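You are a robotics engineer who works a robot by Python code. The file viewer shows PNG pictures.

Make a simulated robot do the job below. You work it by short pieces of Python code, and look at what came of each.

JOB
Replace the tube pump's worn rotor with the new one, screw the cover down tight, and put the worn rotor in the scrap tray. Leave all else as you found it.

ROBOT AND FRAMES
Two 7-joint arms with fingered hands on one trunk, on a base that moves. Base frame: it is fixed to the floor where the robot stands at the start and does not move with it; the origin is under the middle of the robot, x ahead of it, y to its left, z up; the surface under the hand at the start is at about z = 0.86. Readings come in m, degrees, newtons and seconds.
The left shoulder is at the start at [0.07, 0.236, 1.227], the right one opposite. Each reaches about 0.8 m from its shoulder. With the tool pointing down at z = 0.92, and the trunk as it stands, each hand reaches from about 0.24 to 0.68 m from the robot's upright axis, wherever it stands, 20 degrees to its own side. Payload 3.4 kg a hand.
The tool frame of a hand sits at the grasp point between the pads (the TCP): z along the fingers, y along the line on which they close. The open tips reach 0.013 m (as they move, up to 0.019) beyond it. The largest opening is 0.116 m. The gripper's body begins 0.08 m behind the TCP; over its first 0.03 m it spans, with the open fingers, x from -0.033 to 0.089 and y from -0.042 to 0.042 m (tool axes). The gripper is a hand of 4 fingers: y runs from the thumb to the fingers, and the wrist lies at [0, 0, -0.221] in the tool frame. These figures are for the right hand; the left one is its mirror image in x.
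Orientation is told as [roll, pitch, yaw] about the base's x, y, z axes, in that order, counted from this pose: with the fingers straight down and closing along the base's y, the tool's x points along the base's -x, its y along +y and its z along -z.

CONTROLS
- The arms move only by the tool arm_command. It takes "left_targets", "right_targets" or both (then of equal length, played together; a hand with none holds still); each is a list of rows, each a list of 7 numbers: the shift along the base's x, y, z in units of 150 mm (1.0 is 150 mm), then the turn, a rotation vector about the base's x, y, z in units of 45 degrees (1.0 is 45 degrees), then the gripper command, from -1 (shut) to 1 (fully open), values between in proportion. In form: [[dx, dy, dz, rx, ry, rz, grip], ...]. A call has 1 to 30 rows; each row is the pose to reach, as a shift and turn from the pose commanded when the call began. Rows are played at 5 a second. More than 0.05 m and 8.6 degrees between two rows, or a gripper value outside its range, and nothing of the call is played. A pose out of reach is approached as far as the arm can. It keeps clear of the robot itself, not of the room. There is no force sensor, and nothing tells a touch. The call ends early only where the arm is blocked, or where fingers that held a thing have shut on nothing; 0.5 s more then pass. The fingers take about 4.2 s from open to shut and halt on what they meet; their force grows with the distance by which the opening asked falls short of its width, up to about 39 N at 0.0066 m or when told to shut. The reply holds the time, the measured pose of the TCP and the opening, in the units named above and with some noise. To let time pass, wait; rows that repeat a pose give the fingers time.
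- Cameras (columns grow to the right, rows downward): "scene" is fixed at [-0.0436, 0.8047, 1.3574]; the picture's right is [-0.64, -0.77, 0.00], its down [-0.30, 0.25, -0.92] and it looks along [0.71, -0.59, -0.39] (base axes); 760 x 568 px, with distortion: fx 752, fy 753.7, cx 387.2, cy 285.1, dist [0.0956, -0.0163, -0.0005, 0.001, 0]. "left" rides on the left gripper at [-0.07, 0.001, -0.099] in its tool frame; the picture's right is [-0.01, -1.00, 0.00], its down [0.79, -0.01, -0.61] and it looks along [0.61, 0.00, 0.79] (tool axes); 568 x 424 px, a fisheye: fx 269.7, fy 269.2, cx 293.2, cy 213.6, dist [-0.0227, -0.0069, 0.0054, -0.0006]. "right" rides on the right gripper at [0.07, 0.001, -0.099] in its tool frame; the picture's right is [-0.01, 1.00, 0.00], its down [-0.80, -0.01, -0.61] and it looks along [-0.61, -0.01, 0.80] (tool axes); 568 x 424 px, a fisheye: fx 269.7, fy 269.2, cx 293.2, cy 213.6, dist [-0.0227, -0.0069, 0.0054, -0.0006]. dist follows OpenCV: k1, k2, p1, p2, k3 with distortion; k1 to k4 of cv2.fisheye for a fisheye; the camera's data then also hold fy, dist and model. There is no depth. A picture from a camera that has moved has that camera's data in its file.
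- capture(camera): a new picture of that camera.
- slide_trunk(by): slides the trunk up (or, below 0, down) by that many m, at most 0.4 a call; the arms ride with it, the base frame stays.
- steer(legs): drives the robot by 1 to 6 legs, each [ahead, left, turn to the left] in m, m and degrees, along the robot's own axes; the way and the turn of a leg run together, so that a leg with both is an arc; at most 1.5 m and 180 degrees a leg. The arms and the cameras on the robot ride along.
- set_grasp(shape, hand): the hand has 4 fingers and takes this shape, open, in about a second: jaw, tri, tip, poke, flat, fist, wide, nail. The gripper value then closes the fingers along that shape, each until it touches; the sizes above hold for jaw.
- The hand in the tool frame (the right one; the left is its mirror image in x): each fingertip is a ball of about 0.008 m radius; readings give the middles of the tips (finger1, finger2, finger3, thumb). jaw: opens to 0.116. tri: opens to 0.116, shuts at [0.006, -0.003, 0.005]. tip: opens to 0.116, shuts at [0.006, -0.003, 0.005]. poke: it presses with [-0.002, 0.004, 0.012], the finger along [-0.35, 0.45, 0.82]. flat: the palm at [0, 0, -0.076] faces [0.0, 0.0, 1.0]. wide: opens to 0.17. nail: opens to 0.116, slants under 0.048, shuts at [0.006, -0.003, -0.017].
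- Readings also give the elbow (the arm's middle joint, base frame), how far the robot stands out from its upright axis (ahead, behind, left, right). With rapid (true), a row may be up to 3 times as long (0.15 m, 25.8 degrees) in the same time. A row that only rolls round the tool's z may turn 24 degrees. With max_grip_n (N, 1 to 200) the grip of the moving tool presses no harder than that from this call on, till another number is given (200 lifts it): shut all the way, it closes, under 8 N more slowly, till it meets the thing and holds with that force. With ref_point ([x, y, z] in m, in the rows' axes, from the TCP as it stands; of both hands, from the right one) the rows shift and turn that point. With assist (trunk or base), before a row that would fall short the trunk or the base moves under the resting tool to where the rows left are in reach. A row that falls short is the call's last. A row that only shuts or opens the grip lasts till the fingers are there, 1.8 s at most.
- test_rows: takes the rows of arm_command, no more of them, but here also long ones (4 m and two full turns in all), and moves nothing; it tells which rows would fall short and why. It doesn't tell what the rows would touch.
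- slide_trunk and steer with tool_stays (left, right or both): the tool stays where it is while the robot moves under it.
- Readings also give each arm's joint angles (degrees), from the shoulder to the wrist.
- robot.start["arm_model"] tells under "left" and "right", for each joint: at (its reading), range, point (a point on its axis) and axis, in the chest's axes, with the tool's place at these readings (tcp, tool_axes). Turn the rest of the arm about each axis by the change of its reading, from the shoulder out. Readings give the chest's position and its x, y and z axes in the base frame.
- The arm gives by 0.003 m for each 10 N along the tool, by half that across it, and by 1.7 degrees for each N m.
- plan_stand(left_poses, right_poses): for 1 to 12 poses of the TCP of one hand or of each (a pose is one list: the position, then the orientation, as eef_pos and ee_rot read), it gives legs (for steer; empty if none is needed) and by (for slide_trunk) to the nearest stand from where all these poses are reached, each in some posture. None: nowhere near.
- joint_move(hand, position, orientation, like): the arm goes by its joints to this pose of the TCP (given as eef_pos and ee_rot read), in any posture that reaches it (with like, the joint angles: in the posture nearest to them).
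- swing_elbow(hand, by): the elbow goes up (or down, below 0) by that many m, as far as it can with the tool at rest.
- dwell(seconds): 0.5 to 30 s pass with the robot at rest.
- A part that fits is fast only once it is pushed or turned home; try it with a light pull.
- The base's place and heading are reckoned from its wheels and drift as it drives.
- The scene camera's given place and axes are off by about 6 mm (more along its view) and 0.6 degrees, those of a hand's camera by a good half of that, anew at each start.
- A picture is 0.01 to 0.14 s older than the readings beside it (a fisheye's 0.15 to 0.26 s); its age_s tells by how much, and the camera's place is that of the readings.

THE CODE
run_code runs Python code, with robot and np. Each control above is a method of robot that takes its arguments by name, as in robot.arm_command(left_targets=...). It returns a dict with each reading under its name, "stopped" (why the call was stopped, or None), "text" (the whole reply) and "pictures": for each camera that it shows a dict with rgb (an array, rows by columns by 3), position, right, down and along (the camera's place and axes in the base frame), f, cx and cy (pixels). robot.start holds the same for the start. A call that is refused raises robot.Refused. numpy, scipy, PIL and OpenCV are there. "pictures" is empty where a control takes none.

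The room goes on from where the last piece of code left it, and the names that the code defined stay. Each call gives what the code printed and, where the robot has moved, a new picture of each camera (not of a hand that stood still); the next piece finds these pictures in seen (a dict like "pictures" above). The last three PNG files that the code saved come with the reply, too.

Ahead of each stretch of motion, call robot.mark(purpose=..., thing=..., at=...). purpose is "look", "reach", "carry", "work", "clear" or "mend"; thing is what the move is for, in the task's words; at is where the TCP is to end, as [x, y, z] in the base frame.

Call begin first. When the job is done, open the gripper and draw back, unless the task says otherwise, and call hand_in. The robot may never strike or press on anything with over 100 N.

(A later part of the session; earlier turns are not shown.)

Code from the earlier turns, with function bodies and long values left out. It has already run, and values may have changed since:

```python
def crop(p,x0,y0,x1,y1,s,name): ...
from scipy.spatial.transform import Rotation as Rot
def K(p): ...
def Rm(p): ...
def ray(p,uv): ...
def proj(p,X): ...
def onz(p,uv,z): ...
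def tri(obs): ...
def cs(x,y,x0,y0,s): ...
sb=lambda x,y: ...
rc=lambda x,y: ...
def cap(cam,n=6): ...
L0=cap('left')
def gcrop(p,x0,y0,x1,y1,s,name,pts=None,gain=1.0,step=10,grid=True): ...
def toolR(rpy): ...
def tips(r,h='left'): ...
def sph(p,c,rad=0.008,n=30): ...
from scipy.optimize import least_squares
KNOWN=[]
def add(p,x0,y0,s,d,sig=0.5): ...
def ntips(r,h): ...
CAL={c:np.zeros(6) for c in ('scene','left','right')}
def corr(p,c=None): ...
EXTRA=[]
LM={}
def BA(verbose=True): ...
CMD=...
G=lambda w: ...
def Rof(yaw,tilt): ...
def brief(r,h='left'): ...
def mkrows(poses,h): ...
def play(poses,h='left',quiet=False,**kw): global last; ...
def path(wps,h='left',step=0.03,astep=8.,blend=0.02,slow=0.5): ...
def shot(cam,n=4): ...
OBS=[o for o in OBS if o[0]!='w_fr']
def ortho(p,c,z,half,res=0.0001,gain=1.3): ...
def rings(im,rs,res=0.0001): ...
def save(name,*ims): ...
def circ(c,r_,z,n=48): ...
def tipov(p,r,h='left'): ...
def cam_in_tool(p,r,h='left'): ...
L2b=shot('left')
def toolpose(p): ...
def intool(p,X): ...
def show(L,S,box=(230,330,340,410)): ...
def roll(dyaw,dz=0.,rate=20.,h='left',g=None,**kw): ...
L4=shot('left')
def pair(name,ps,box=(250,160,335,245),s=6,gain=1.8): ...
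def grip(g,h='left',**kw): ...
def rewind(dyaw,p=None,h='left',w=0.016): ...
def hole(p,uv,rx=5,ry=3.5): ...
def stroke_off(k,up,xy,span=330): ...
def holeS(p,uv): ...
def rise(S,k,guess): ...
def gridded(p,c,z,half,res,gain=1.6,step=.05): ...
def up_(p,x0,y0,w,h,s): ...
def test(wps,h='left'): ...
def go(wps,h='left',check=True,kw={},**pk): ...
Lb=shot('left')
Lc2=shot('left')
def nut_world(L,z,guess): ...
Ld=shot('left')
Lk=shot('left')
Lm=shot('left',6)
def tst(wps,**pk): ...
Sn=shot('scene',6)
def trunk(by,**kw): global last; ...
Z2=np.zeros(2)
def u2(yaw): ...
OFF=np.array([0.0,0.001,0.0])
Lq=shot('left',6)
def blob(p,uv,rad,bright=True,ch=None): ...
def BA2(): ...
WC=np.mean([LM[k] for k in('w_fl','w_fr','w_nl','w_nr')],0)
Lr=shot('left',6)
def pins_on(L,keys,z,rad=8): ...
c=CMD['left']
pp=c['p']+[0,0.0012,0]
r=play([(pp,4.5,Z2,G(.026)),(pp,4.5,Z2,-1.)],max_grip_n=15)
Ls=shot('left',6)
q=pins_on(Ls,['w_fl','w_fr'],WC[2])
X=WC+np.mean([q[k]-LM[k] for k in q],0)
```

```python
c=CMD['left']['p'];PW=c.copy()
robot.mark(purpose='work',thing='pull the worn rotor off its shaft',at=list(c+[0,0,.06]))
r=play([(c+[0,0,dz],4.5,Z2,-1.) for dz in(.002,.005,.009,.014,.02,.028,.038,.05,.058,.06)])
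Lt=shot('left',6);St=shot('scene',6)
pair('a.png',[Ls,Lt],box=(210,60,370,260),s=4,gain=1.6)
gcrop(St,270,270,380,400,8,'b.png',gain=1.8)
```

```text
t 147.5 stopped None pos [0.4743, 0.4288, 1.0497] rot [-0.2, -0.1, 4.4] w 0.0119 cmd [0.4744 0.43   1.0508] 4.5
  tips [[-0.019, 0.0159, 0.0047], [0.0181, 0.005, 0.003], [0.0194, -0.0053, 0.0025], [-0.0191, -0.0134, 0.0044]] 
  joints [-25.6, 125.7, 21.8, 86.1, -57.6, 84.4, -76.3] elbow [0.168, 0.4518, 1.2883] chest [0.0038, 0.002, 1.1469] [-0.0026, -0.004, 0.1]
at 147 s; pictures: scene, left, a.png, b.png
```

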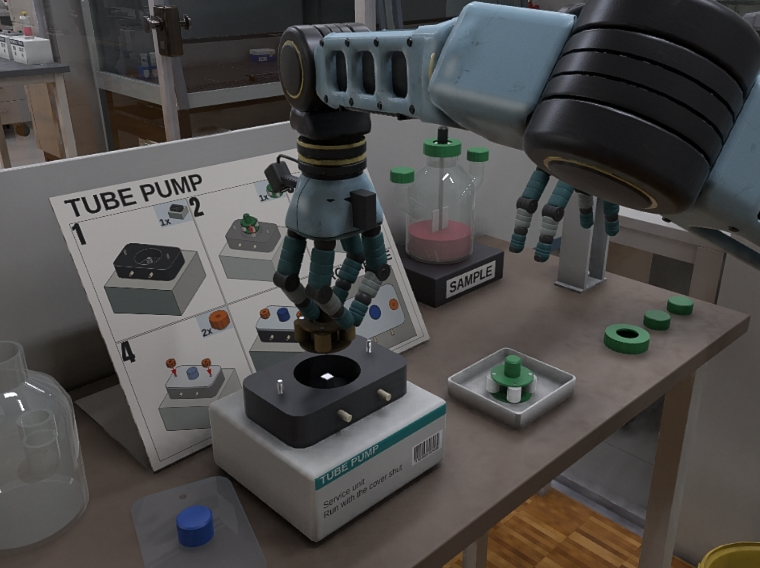

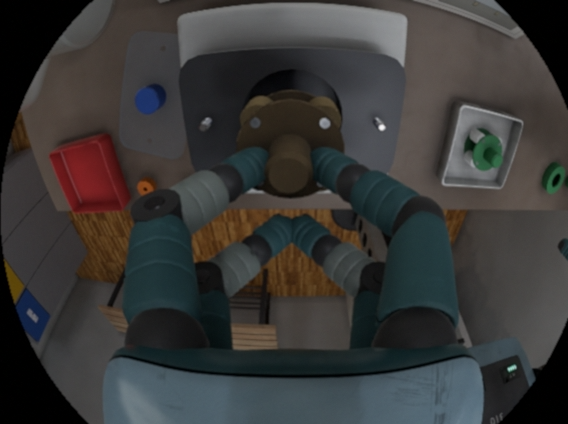

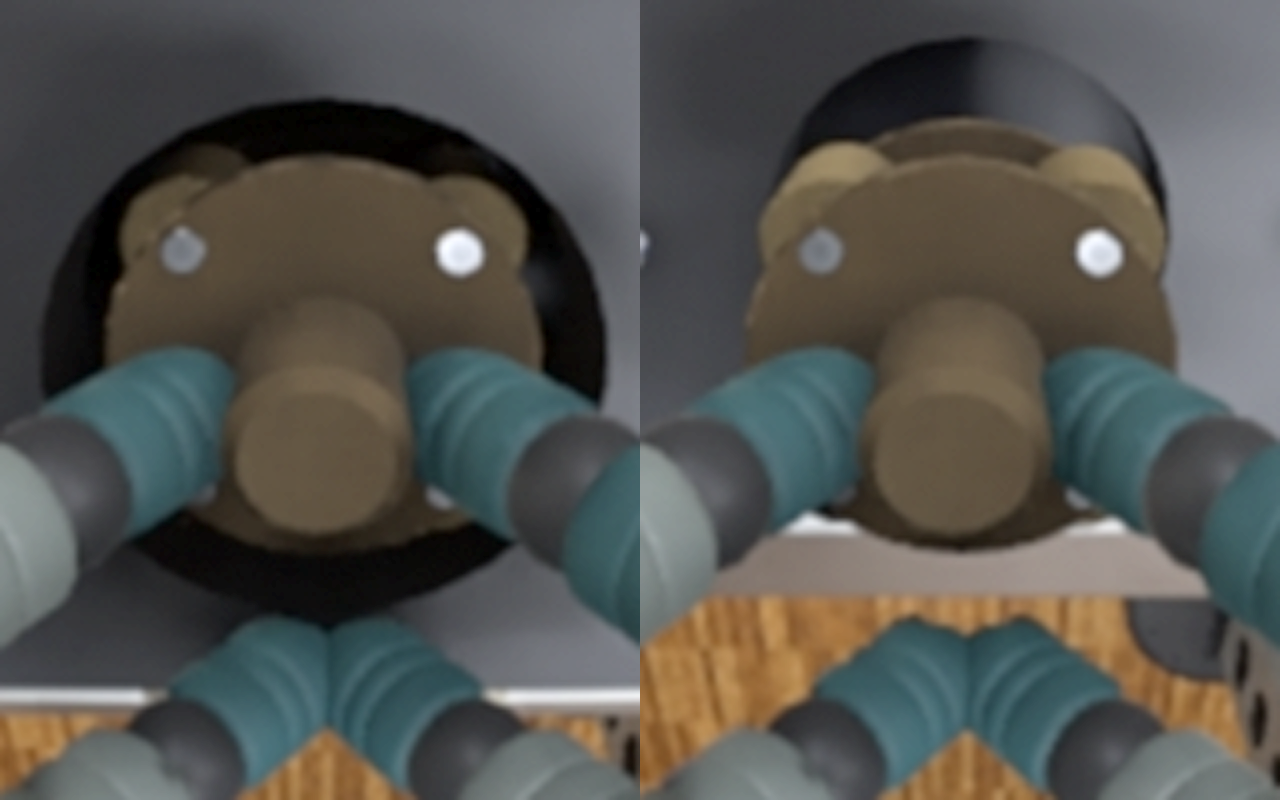

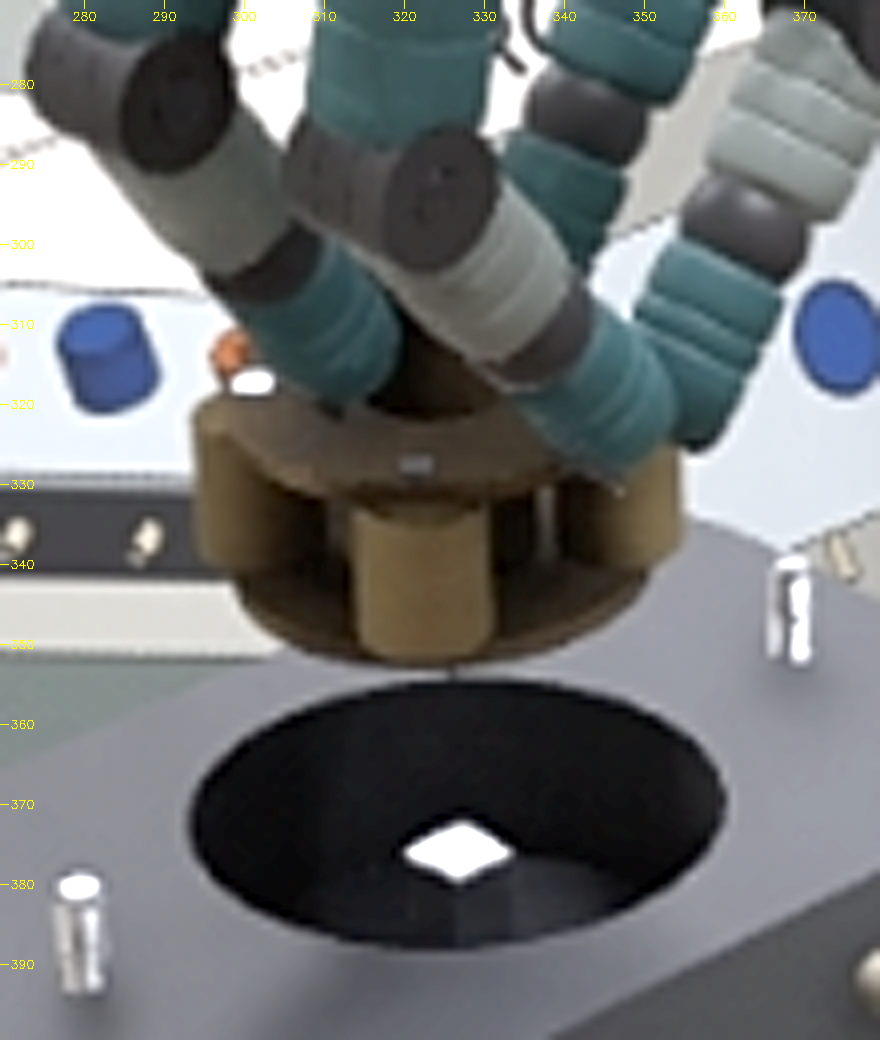

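```python
ST=np.array([0.367,0.7165,0.9068])
robot.mark(purpose='carry',thing='worn rotor to the scrap tray',at=list(ST))
r=go([dict(p=[.43,.56,1.05]),dict(p=[ST[0],ST[1],.985]),dict(p=ST)],step=.026,blend=.045,slow=.25)
Lu=shot('left');print(toolpose(Lu)[0])
pair('a.png',[Lt,Lu],box=(210,60,370,260),s=4,gain=1.6)
```

```text
17 rows
t 152.2 stopped None pos [0.3673, 0.7136, 0.9057] rot [-0.1, -0.1, 4.5] w 0.0114 cmd [0.367  0.7165 0.9068] 4.5
  tips [[-0.019, 0.0159, 0.0047], [0.0181, 0.005, 0.003], [0.0194, -0.0053, 0.0025], [-0.0192, -0.0152, 0.0042]] 
  joints [-50.2, 107.8, 16.5, 41.7, -55.4, 76.6, -127.7] elbow [0.1569, 0.4938, 1.1855] chest [0.0034, 0.0028, 1.1469] [-0.0026, -0.004, 0.1]
[0.3652 0.7149 0.9061]
at 152 s; pictures: scene, left, a.png
```

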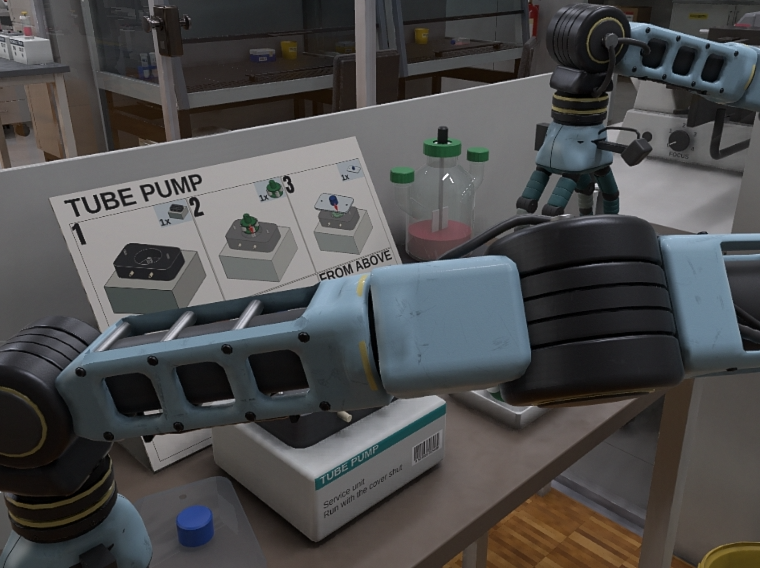

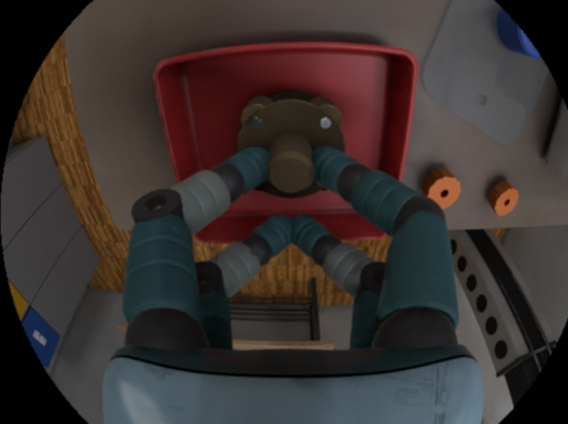

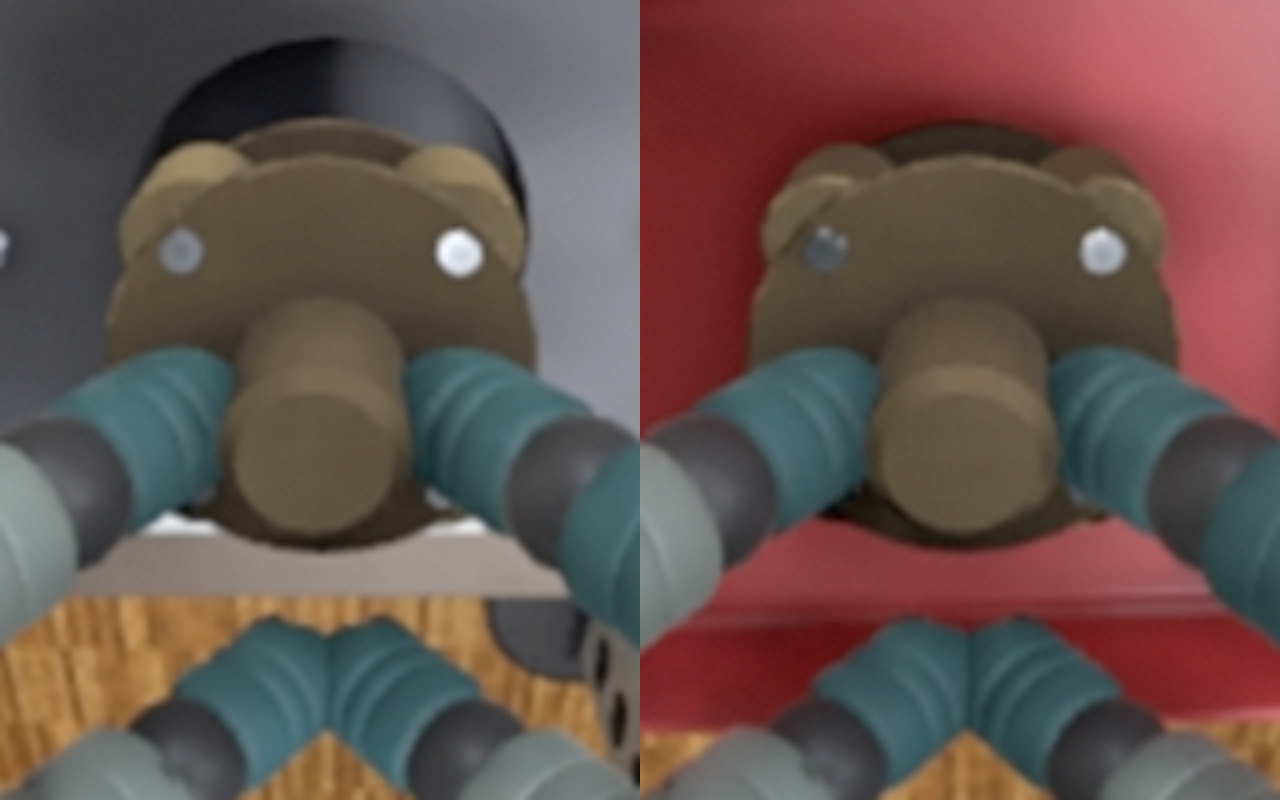

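```python
robot.mark(purpose='clear',thing='worn rotor',at=list(ST))
r=grip(G(.034));Lv=shot('left',2)
assert min(abs(t[1]) for t in r['left_fingertips'])>.02
NC=np.mean([LM[k] for k in('p_fl','p_fr','p_nl','p_nr')],0);print(NC)
NT=np.array([NC[0],NC[1],NC[2]+.018])-0.019*u2(4.5)
c=CMD['left']['p']
pl=path([dict(p=c+[0,0,.06]),dict(p=[.375,.60,1.035]),dict(p=[.43,.27,1.035]),dict(p=NT+OFF+[0,0,.08]),dict(p=NT+OFF+[0,0,.025])],step=.036,blend=.04,slow=.3)
n=len(pl);a=CMD['right']['p'];b=np.array([0.41,-0.13,1.06]);m=int(n*.7)
f=np.clip(np.arange(1,n+1)/m,0,1);f=f*f*(3-2*f)
pr=[(a+(b-a)*t,0.,Z2,1.) for t in f]
t=robot.test_rows(left_targets=mkrows(pl,'left'),right_targets=mkrows(pr,'right'))['text'];print(n,t)
assert 'every row' in t
robot.mark(purpose='reach',thing='new rotor',at=list(NT))
r=robot.arm_command(left_targets=mkrows(pl,'left'),right_targets=mkrows(pr,'right'));last=r
for h,ps in(('left',pl),('right',pr)): CMD[h]=dict(p=np.array(ps[-1][0]),yaw=float(ps[-1][1]),tilt=Z2,g=ps[-1][3])
brief(r);print(r['right_eef_pos'])
Lw=shot('left',6);Sw=shot('scene')
gcrop(Lw,220,70,360,210,7,'b.png',np.vstack([proj(corr(Lw),circ(NC,.0095,.909))]+[proj(corr(Lw),LM[k]) for k in('p_fl','p_fr','p_nl','p_nr')]),gain=1.4)
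pair('a.png',[Lu,Lv],box=(210,60,370,260),s=3,gain=1.6)
```

```text
t 153.4 stopped None pos [0.3673, 0.7134, 0.9058] rot [-0.2, -0.1, 4.4] w 0.0349 cmd [0.367  0.7165 0.9068] 4.5
  tips [[-0.019, 0.026, 0.0036], [0.0199, 0.0238, 0.0039], [0.0188, -0.0242, 0.0041], [-0.0183, -0.0251, 0.0043]] 
  joints [-50.2, 107.8, 16.5, 41.7, -55.4, 76.6, -127.8] elbow [0.1569, 0.4938, 1.1855] chest [0.0035, 0.0027, 1.1469] [-0.0026, -0.004, 0.1]
[0.4641 0.1764 0.8887]
21 every row is in reach
left fingertips at the last pose, as now bent (base frame): [[0.462, 0.202, 0.927], [0.424, 0.197, 0.927], [0.428, 0.149, 0.927], [0.466, 0.151, 0.927]]
right fingertips at the last pose, as now bent (base frame): [[0.39, -0.065, 1.055], [0.428, -0.065, 1.055], [0.428, -0.197, 1.055], [0.39, -0.197, 1.055]]
t 159.1 stopped None pos [0.4455, 0.1736, 0.929] rot [-0.1, 0.1, 4.5] w 0.0348 cmd [0.4452 0.1759 0.9317] 4.5
  tips [[-0.019, 0.026, 0.0036], [0.0194, 0.0254, 0.0049], [0.0185, -0.0253, 0.0049], [-0.0183, -0.0251, 0.0043]] 
  joints [-52.4, 141.7, 46.3, 110.3, -67.0, 64.9, -30.0] elbow [0.264, 0.3913, 1.2694] chest [0.0031, 0.0001, 1.1477] [-0.0026, -0.004, 0.1]
[0.408, -0.1292, 1.059]
at 159 s; pictures: scene, right, left, b.png, a.png
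```

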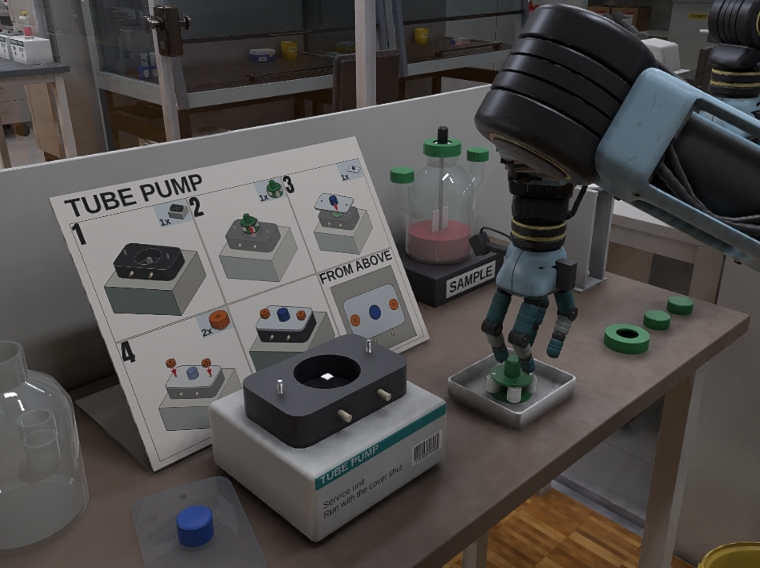

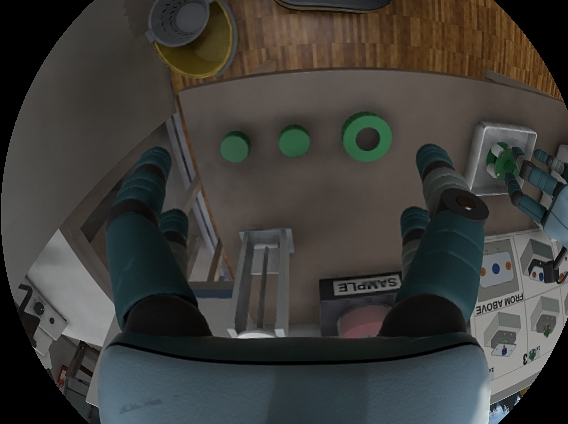

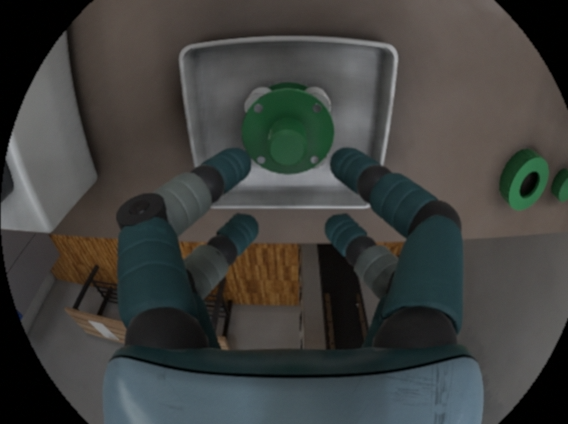

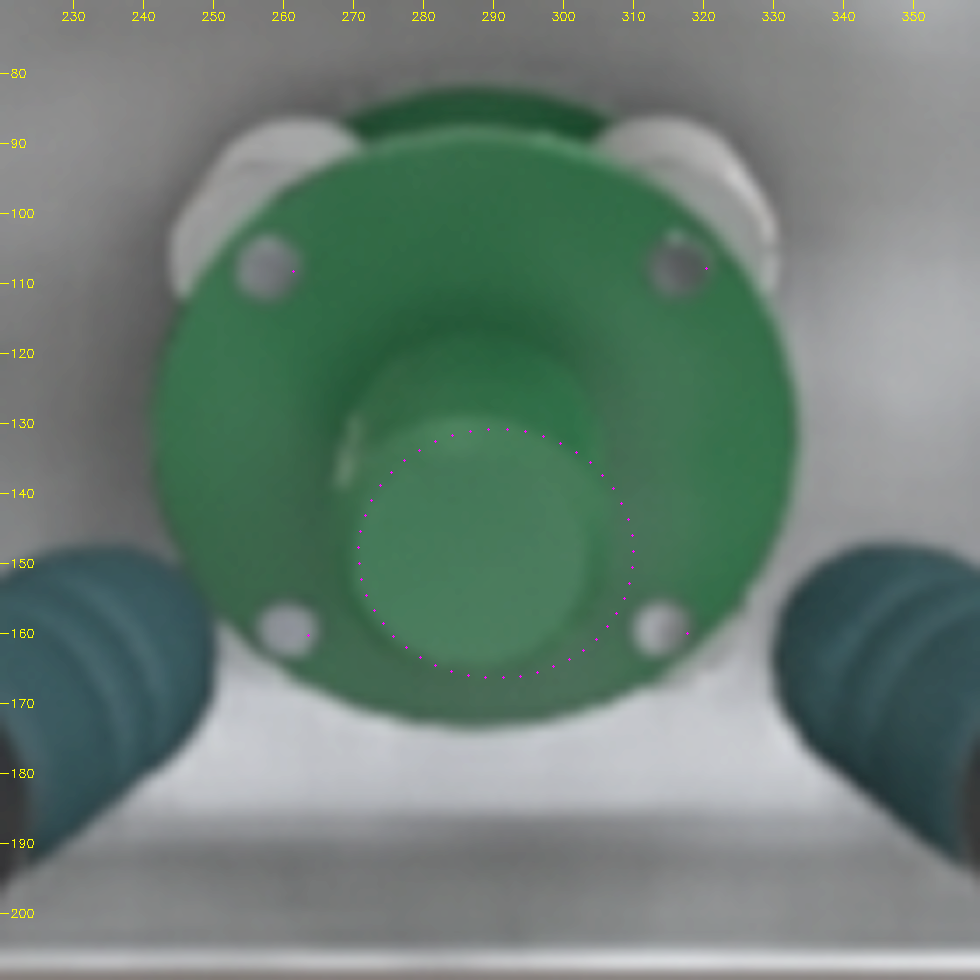

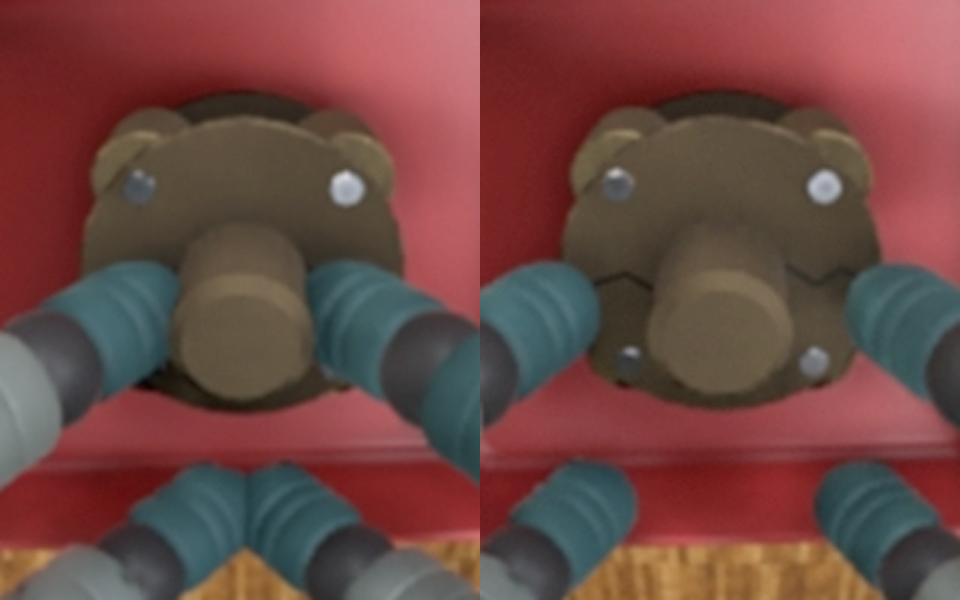

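```python
def toolcam(p):
    q=corr(p);o,T=toolpose(p);t=dict(q);t['position']=(q['position']-o)@T;t['right'],t['down'],t['along']=Rm(q)@T;return t
TC=toolcam(Lw)
a_=0.022/np.sqrt(2);PIN=np.array([[-a_,a_,0],[-a_,-a_,0],[a_,a_,0],[a_,-a_,0]]) # fl fr nl nr in tool axes
def pnp_level(uvs,model):
    f=lambda x:(proj(TC,Rot.from_euler('z',x[3]).apply(model)+x[:3])-uvs).ravel()
    s=least_squares(f,[-.019,0,.03,0],x_scale=.001);return s.x[:3]*1000,np.degrees(s.x[3]),np.abs(s.fun).max()
print('worn above',pnp_level(np.array([blob(Lq,uv,7.5) for uv in[(265.6,106),(323.8,106.2),(267.8,157.3),(321.3,157.3)]]),PIN))
print('worn at',pnp_level(np.array([cs(x,y,220,70,7) for x,y in[(243,362),(717,360),(269,768),(697,766)]]),PIN))
e=pnp_level(np.array([cs(x,y,220,70,7) for x,y in[(268,268),(679,267),(288,629),(661,628)]]),PIN);print('new',e)
c=CMD['left']['p'];T=toolR([0,0,4.5]);d=T@((e[0]-[-19,0,18.0])/1000);print(d)
r=go([dict(p=c+d*[.8,.75,1],g=G(.030))],step=.012,slow=.3)
Lx=shot('left',6)
gcrop(Lx,220,70,360,210,7,'b.png',gain=1.4)
```

```text
worn above (array([-19.845 ,  -1.1938,  42.4829]), np.float64(-0.13918342438656145), np.float64(0.05172541880332915))
worn at (array([-18.3959,   1.9763,  19.0188]), np.float64(-0.15394605919857568), np.float64(0.18143423132733005))
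new (array([-19.1782,   2.9466,  41.046 ]), np.float64(0.10255470356764916), np.float64(0.24261264088920598))
[-0.0001  0.003  -0.023 ]
4 rows
t 160.4 stopped None pos [0.4458, 0.176, 0.9078] rot [-0.1, 0.1, 4.5] w 0.03 cmd [0.4451 0.1781 0.9086] 4.5
  tips [[-0.0191, 0.0226, 0.0041], [0.0187, 0.0224, 0.0049], [0.0193, -0.0236, 0.0059], [-0.0191, -0.0245, 0.0041]] 
  joints [-54.4, 142.2, 44.7, 110.3, -69.0, 62.1, -29.4] elbow [0.2679, 0.3891, 1.2616] chest [0.0032, 0.0, 1.1477] [-0.0026, -0.004, 0.1]
at 160 s; pictures: scene, left, b.png
```

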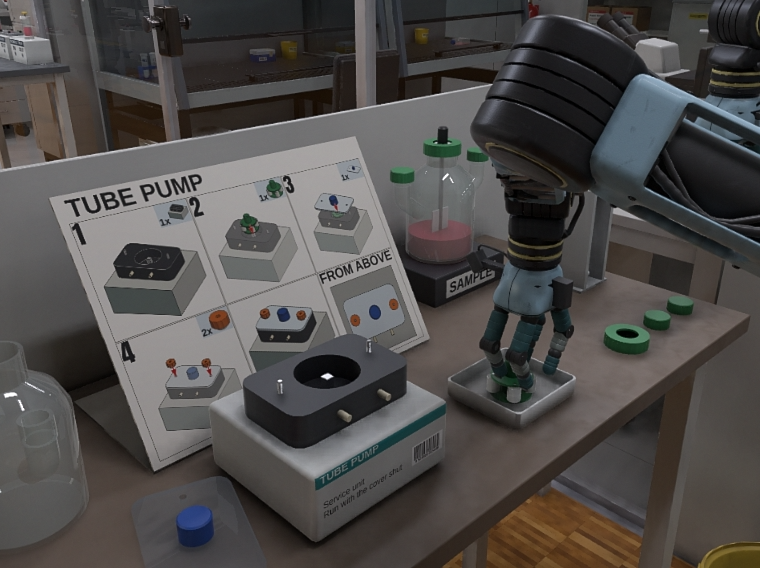

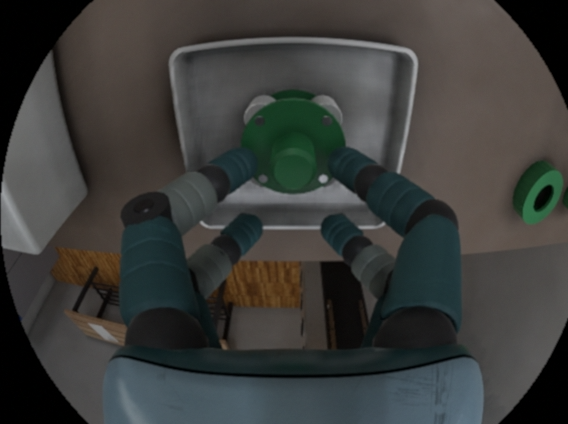

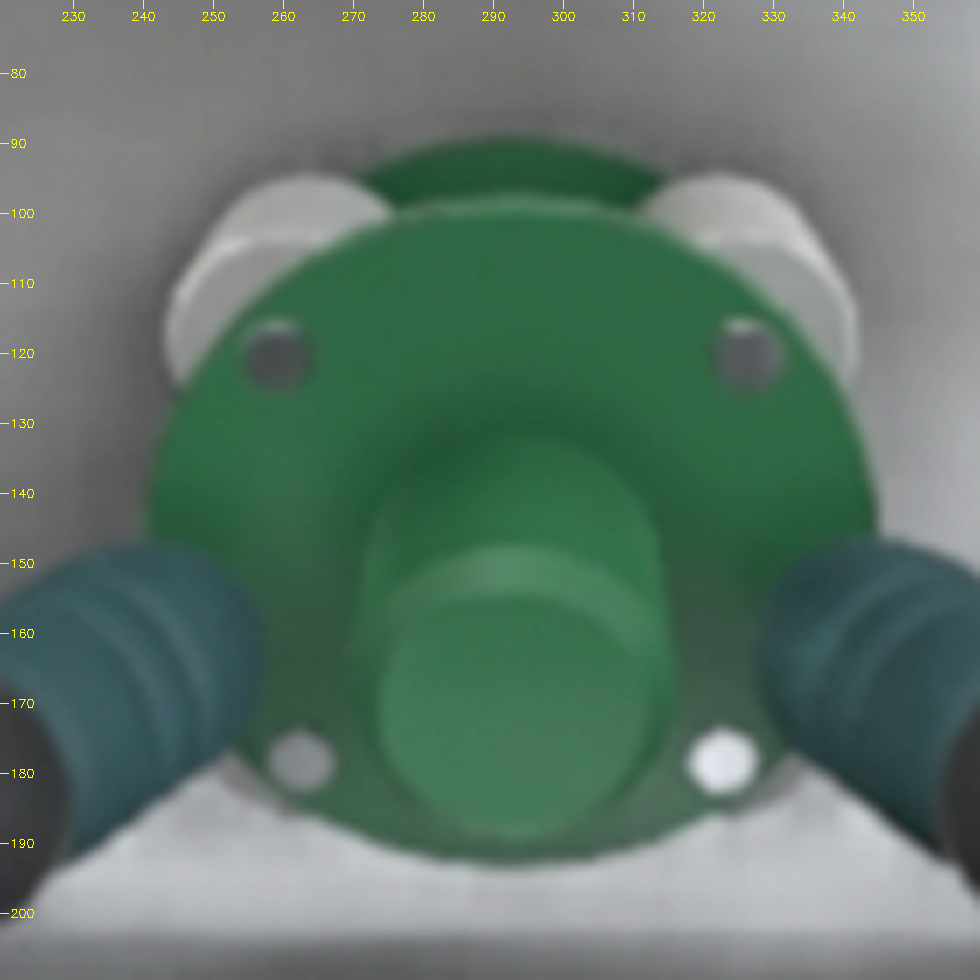

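```python
print(pnp_level(np.array([cs(x,y,220,70,7) for x,y in[(278,357),(747,358),(301,763),(722,761)]]),PIN))
r=grip(-1.,max_grip_n=7)
Ly=shot('left',6);Sy=shot('scene')
pair('a.png',[Lx,Ly],box=(220,70,360,260),s=5,gain=1.5);pair('b.png',[Sw,Sy],box=(470,330,560,420),s=7,gain=1.5)
```

```text
(array([-18.1734,  -0.1481,  20.314 ]), np.float64(-0.08138123004584336), np.float64(0.30730385110658176))
t 162.4 stopped None pos [0.4458, 0.1759, 0.9075] rot [-0.1, 0.1, 4.5] w 0.0118 cmd [0.4451 0.1781 0.9086] 4.5
  tips [[-0.0194, 0.0173, 0.004], [0.019, 0.0065, 0.0043], [0.019, -0.0062, 0.0042], [-0.0189, -0.0145, 0.0038]] 
  joints [-54.4, 142.2, 44.6, 110.4, -69.0, 62.0, -29.4] elbow [0.2679, 0.3891, 1.2616] chest [0.0032, 0.0, 1.1477] [-0.0026, -0.004, 0.1]
at 162 s; pictures: scene, left, a.png, b.png
```

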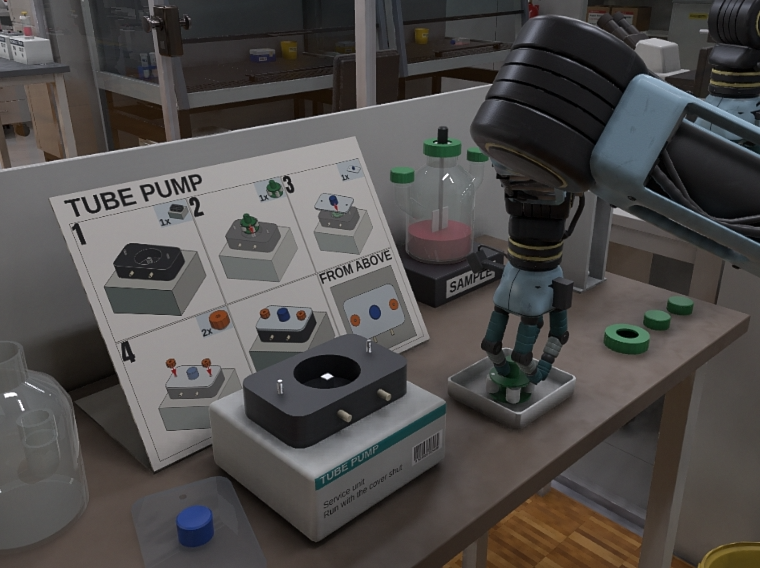

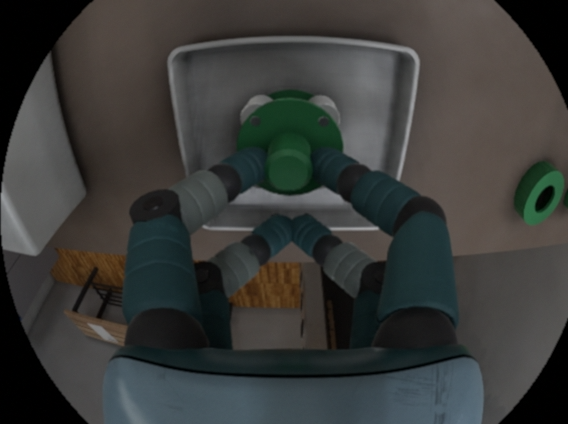

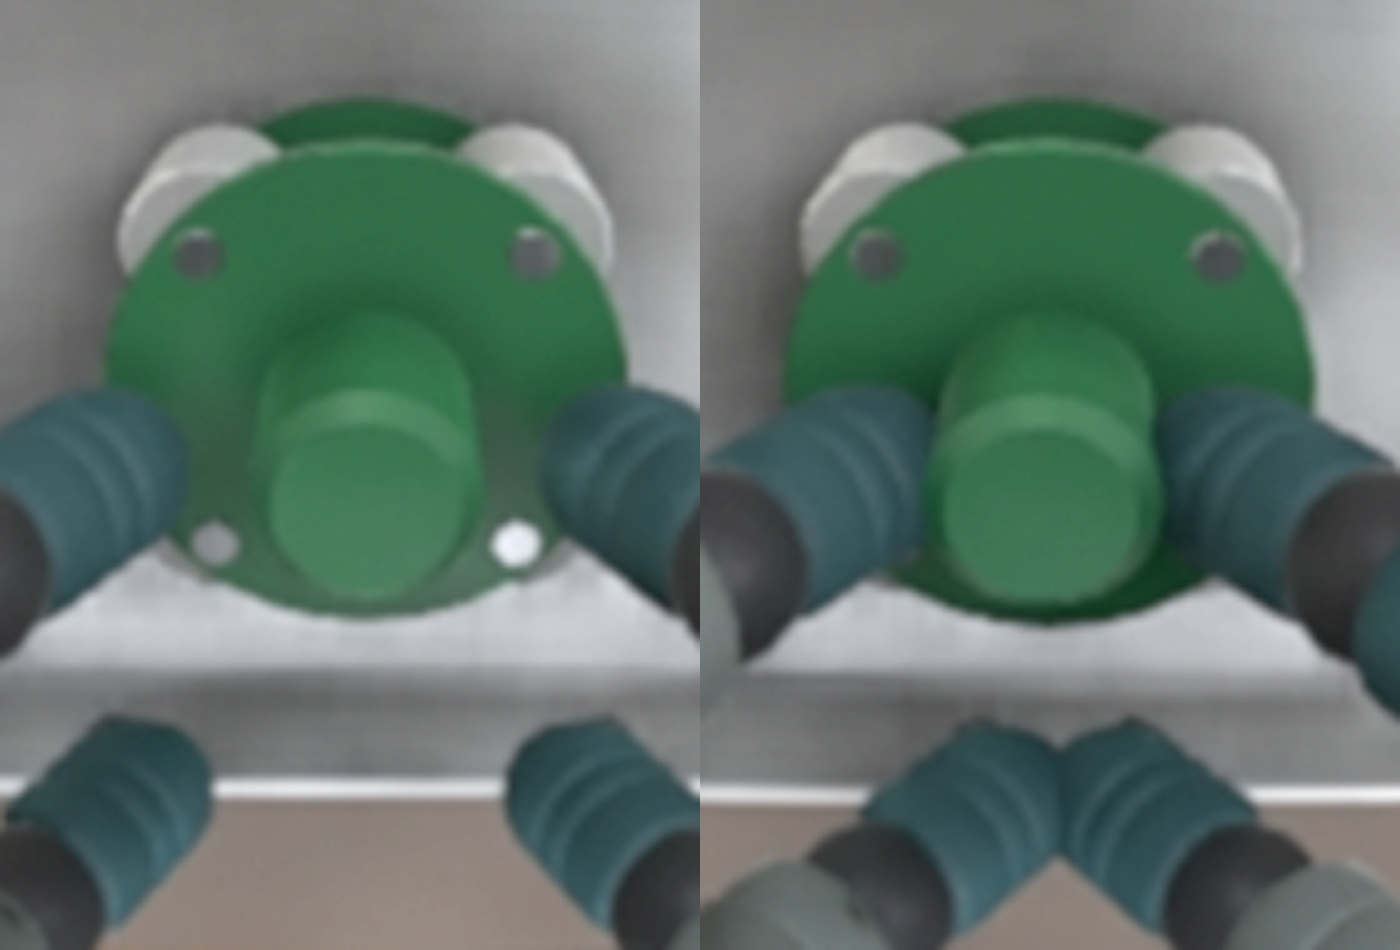

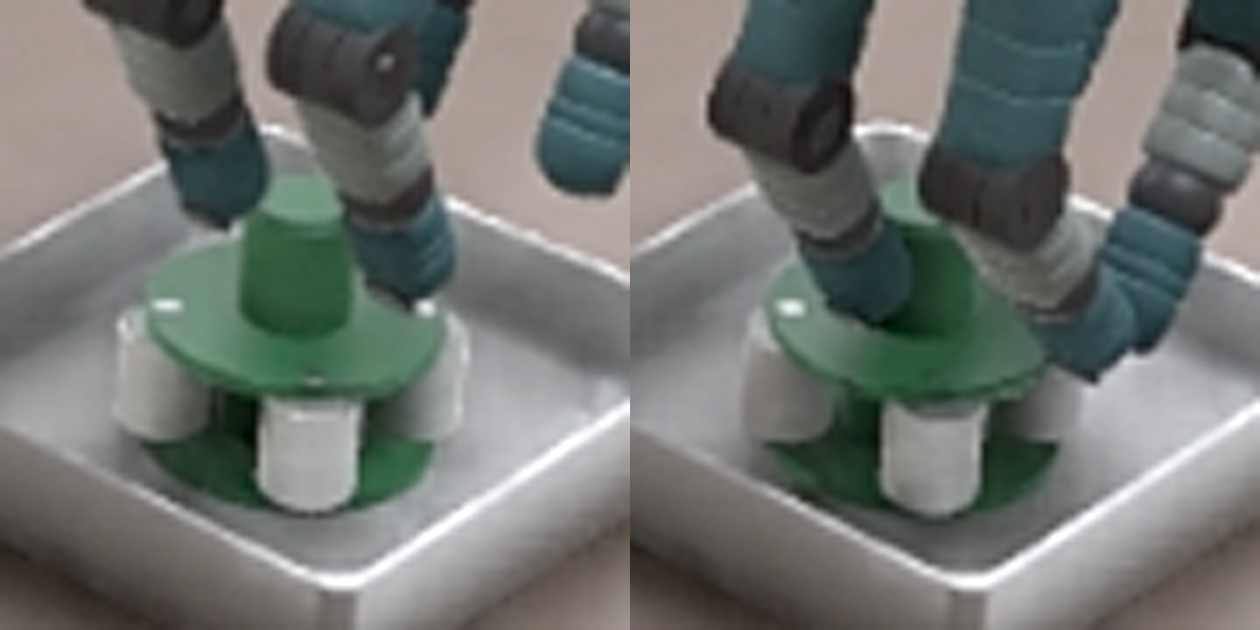

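```python
robot.mark(purpose='carry',thing='new rotor to the pump shaft',at=list(PW))
c=CMD['left']['p']
r=go([dict(p=c+[0,0,.05]),dict(p=[c[0]+.005,c[1]+.035,1.052]),dict(p=PW+[0,0,.061]),dict(p=PW+[0,0,.032])],step=.026,blend=.035,slow=.25,kw=dict(max_grip_n=15))
Lz=shot('left',6);Sz=shot('scene',6);print(toolpose(Lz)[0])
gcrop(Lz,180,60,410,210,6,'a.png',gain=1.5);gcrop(Sz,270,310,380,400,11,'b.png',gain=1.6)
```

```text
17 rows
t 166.8 stopped None pos [0.4746, 0.4284, 1.023] rot [-0.1, 0.1, 4.5] w 0.011 cmd [0.4744 0.43   1.0228] 4.5
  tips [[-0.019, 0.016, 0.0037], [0.0189, 0.0049, 0.0036], [0.0187, -0.0058, 0.0026], [-0.0189, -0.0145, 0.0038]] 
  joints [-39.4, 114.7, 41.6, 88.0, -71.1, 90.0, -71.3] elbow [0.1689, 0.4737, 1.2323] chest [0.0022, 0.0019, 1.1478] [-0.0026, -0.004, 0.1]
[0.4731 0.4292 1.0229]
at 167 s; pictures: scene, left, a.png, b.png
```

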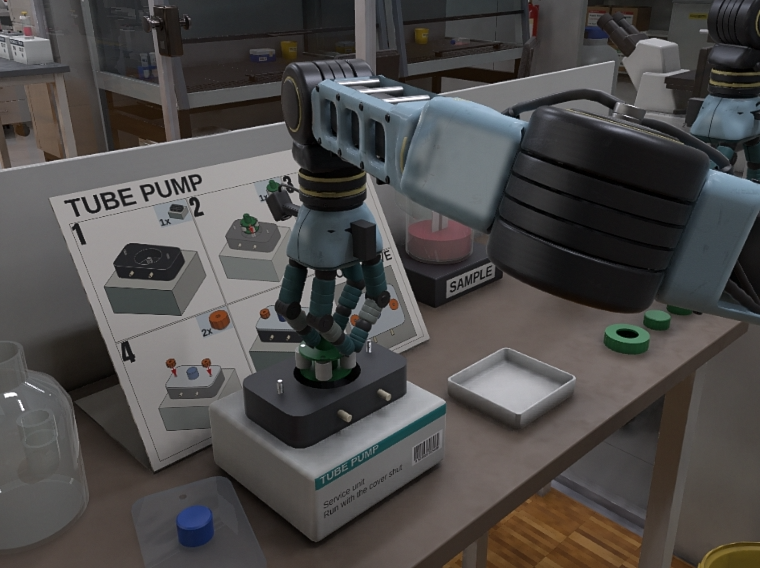

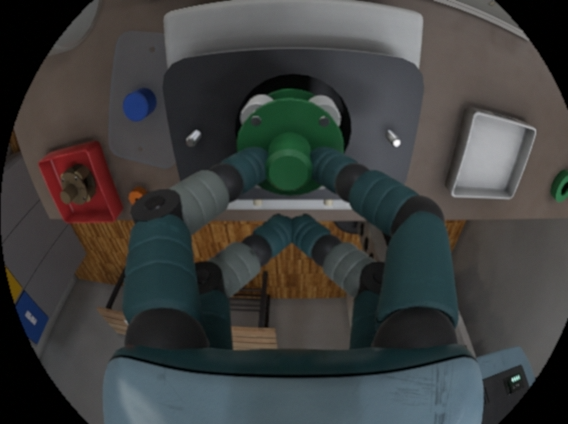

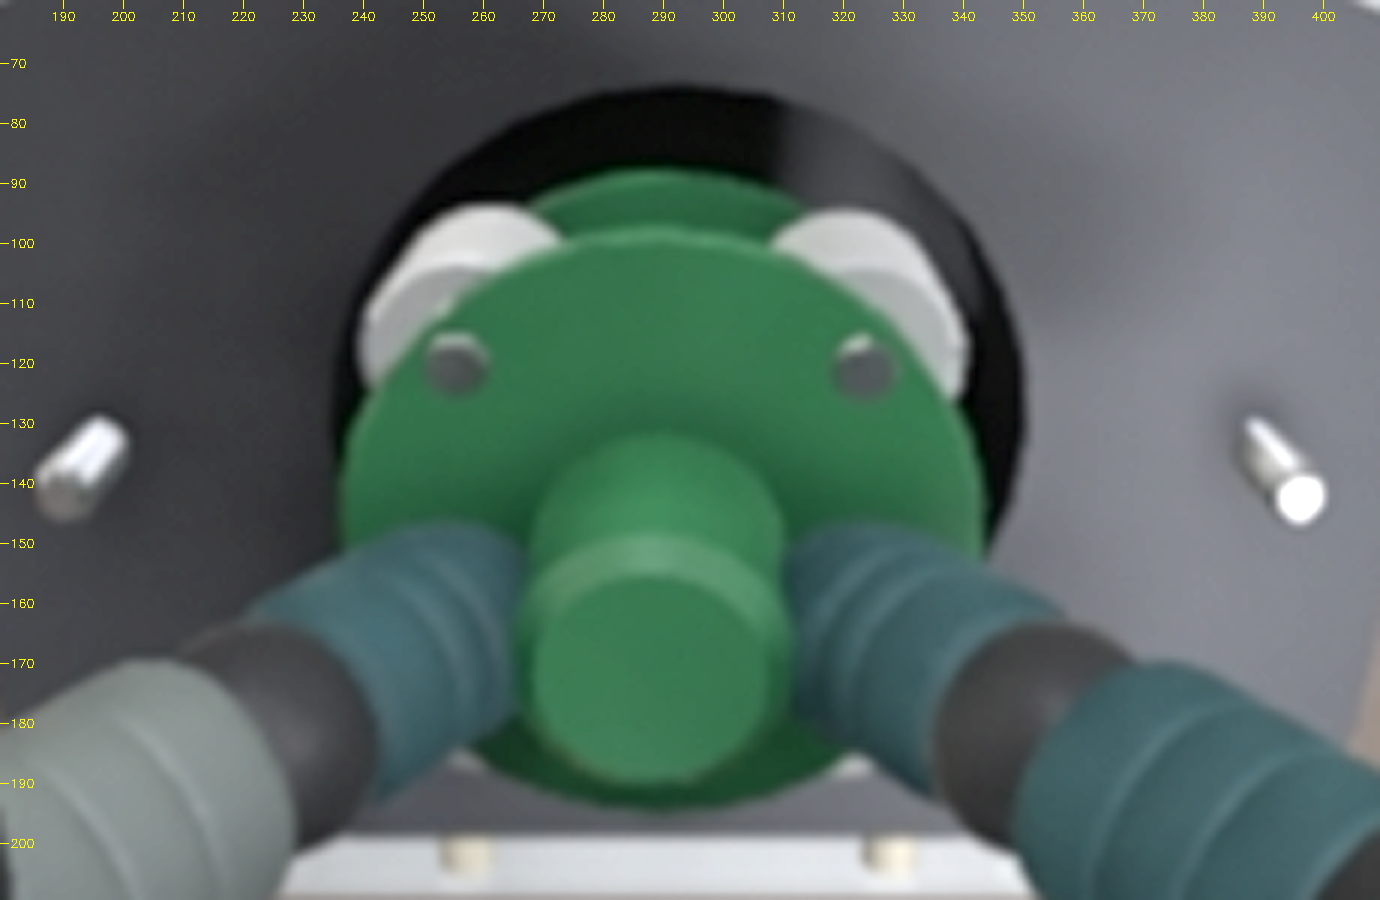

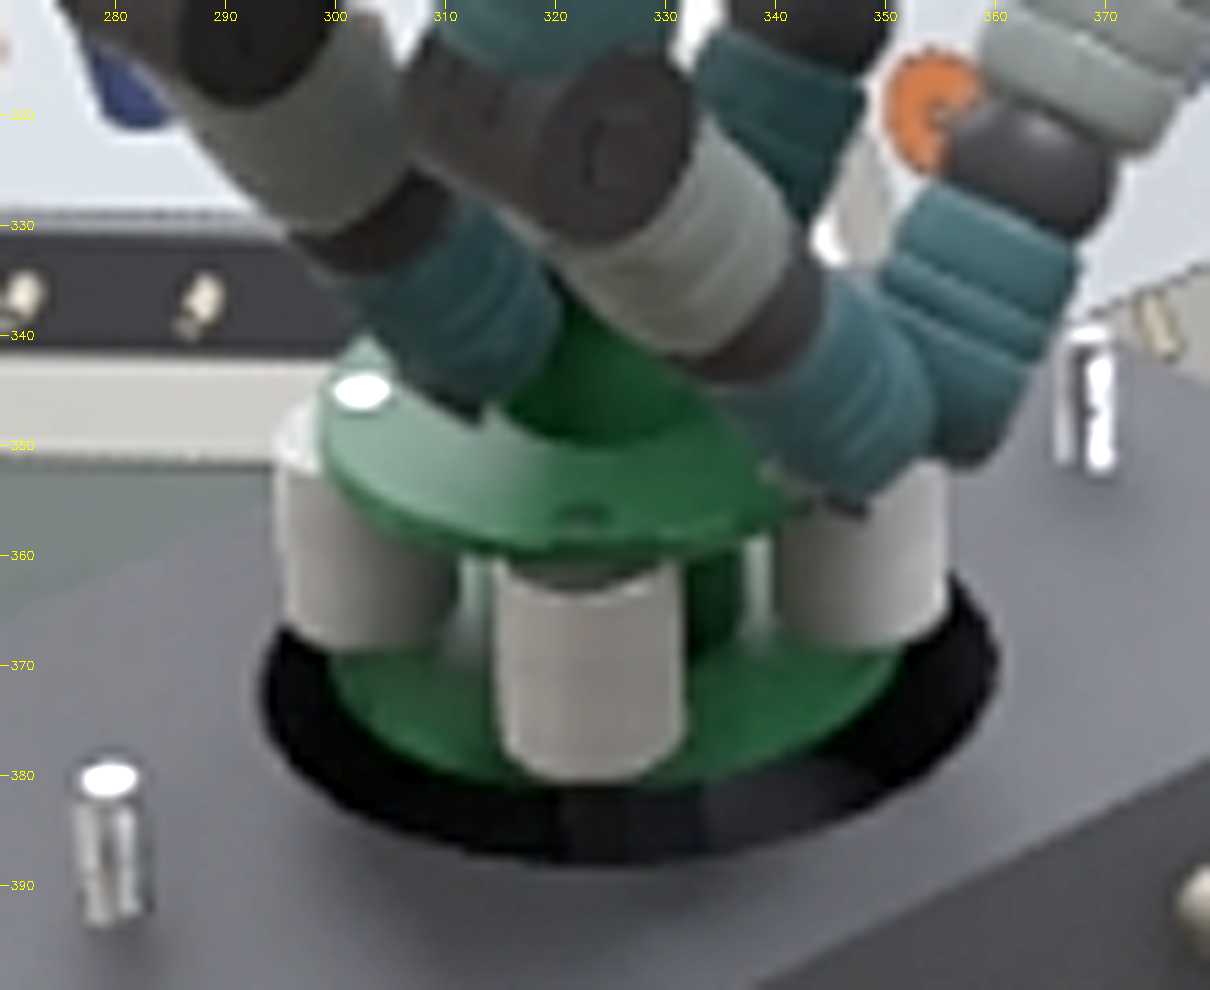

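```python
SD=np.linalg.norm(LM['studL']-LM['studR'])/2;STUD=np.array([[0,SD,0],[0,-SD,0]])
def studs(uvs): return pnp_level(np.array(uvs),STUD)
print('Lq studs',studs([cs(75,281,175,100,6),cs(1367,284,175,100,6)]))
print('Lz studs',studs([cs(63,499,180,60,6),cs(1302,498,180,60,6)]))
def pnp6(uvs,model,x0=[-.019,0,.02,0,0,0]):
    f=lambda x:(proj(TC,Rot.from_rotvec(x[3:]).apply(model)+x[:3])-uvs).ravel()
    s=least_squares(f,x0,x_scale=.001);return s.x[:3]*1000,np.degrees(s.x[3:]),np.abs(s.fun).max()
M3=np.vstack([PIN[:2],[0,0,-.0213]])
uvs=np.array([cs(x,y,180,60,6) for x,y in[(457,366),(864,368),(652,678)]])
print('held',pnp_level(uvs,M3),pnp6(uvs,M3))
uv0=np.array([cs(x,y,220,70,7) for x,y in[(278,357),(747,358),(514,715)]]);print('in tray',pnp_level(uv0,M3),pnp6(uv0,M3))
# scene: pins against the worn rotor's pins
for k,uv in(('w_fl',cs(361,391,270,310,11)),('w_nl',cs(582,516,270,310,11))):
    print(k,[(z,((onz(corr(Sz),uv,z)-LM[k])[:2]*1000).round(1)) for z in(1.002,1.003,1.004)])
print('shaft top',[onz(corr(St),cs(459,851,270,270,8),z) for z in(.968,.969,.97)])
```

```text
Lq studs (array([-19.4755,  -1.2932,  27.4868]), np.float64(-0.10237554277839908), np.float64(3.126388037344441e-13))
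Lz studs (array([-18.8877,  -0.4117,  34.5486]), np.float64(-0.2343387877669445), np.float64(5.684341886080802e-14))
held (array([-18.8119,   1.4962,  17.9144]), np.float64(0.5936871853857904), np.float64(0.48639174518203276)) (array([-18.5648,   1.3231,  19.8325]), array([ 0.8552, -2.6492,  0.0443]), np.float64(2.8848035071860068e-12))
in tray (array([-18.378 ,  -0.2579,  19.4853]), np.float64(-0.21210592079558815), np.float64(0.4273314324743751)) (array([-18.1278,  -0.1222,  21.3941]), array([-0.5658, -2.5913,  0.1698]), np.float64(8.242295734817162e-13))
w_fl [(1.002, array([ 2.9, -0.3])), (1.003, array([1.3, 0.7])), (1.004, array([-0.3,  1.7]))]
w_nl [(1.002, array([2. , 0.3])), (1.003, array([0.5, 1.3])), (1.004, array([-1. ,  2.4]))]
shaft top [array([0.4927, 0.4296, 0.968 ]), array([0.4913, 0.4306, 0.969 ]), array([0.4899, 0.4316, 0.97  ])]
at 167 s; pictures: none, as the robot has not moved
```

```python
robot.mark(purpose='work',thing='push the new rotor onto the shaft',at=list(PW))
c=CMD['left']['p']
r=play([(c+[0,-.0008,dz],4.5,Z2,-1.) for dz in(-.003,-.006,-.008,-.010,-.012)])
LA=shot('left',6);SA=shot('scene',6);print(toolpose(LA)[0])
gcrop(LA,180,60,410,210,6,'a.png',gain=1.5);gcrop(SA,270,310,380,400,11,'b.png',gain=1.6)
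```

```text
t 168.3 stopped None pos [0.4742, 0.4276, 1.0111] rot [-0.1, 0.1, 4.5] w 0.011 cmd [0.4744 0.4292 1.0108] 4.5
  tips [[-0.019, 0.016, 0.0037], [0.0189, 0.0049, 0.0036], [0.0187, -0.0058, 0.0026], [-0.0189, -0.0145, 0.0038]] 
  joints [-40.3, 114.6, 41.0, 88.6, -71.4, 88.4, -71.0] elbow [0.1711, 0.4769, 1.2341] chest [0.0023, 0.0019, 1.1478] [-0.0026, -0.004, 0.1]
[0.4741 0.4283 1.011 ]
at 168 s; pictures: scene, left, a.png, b.png
```

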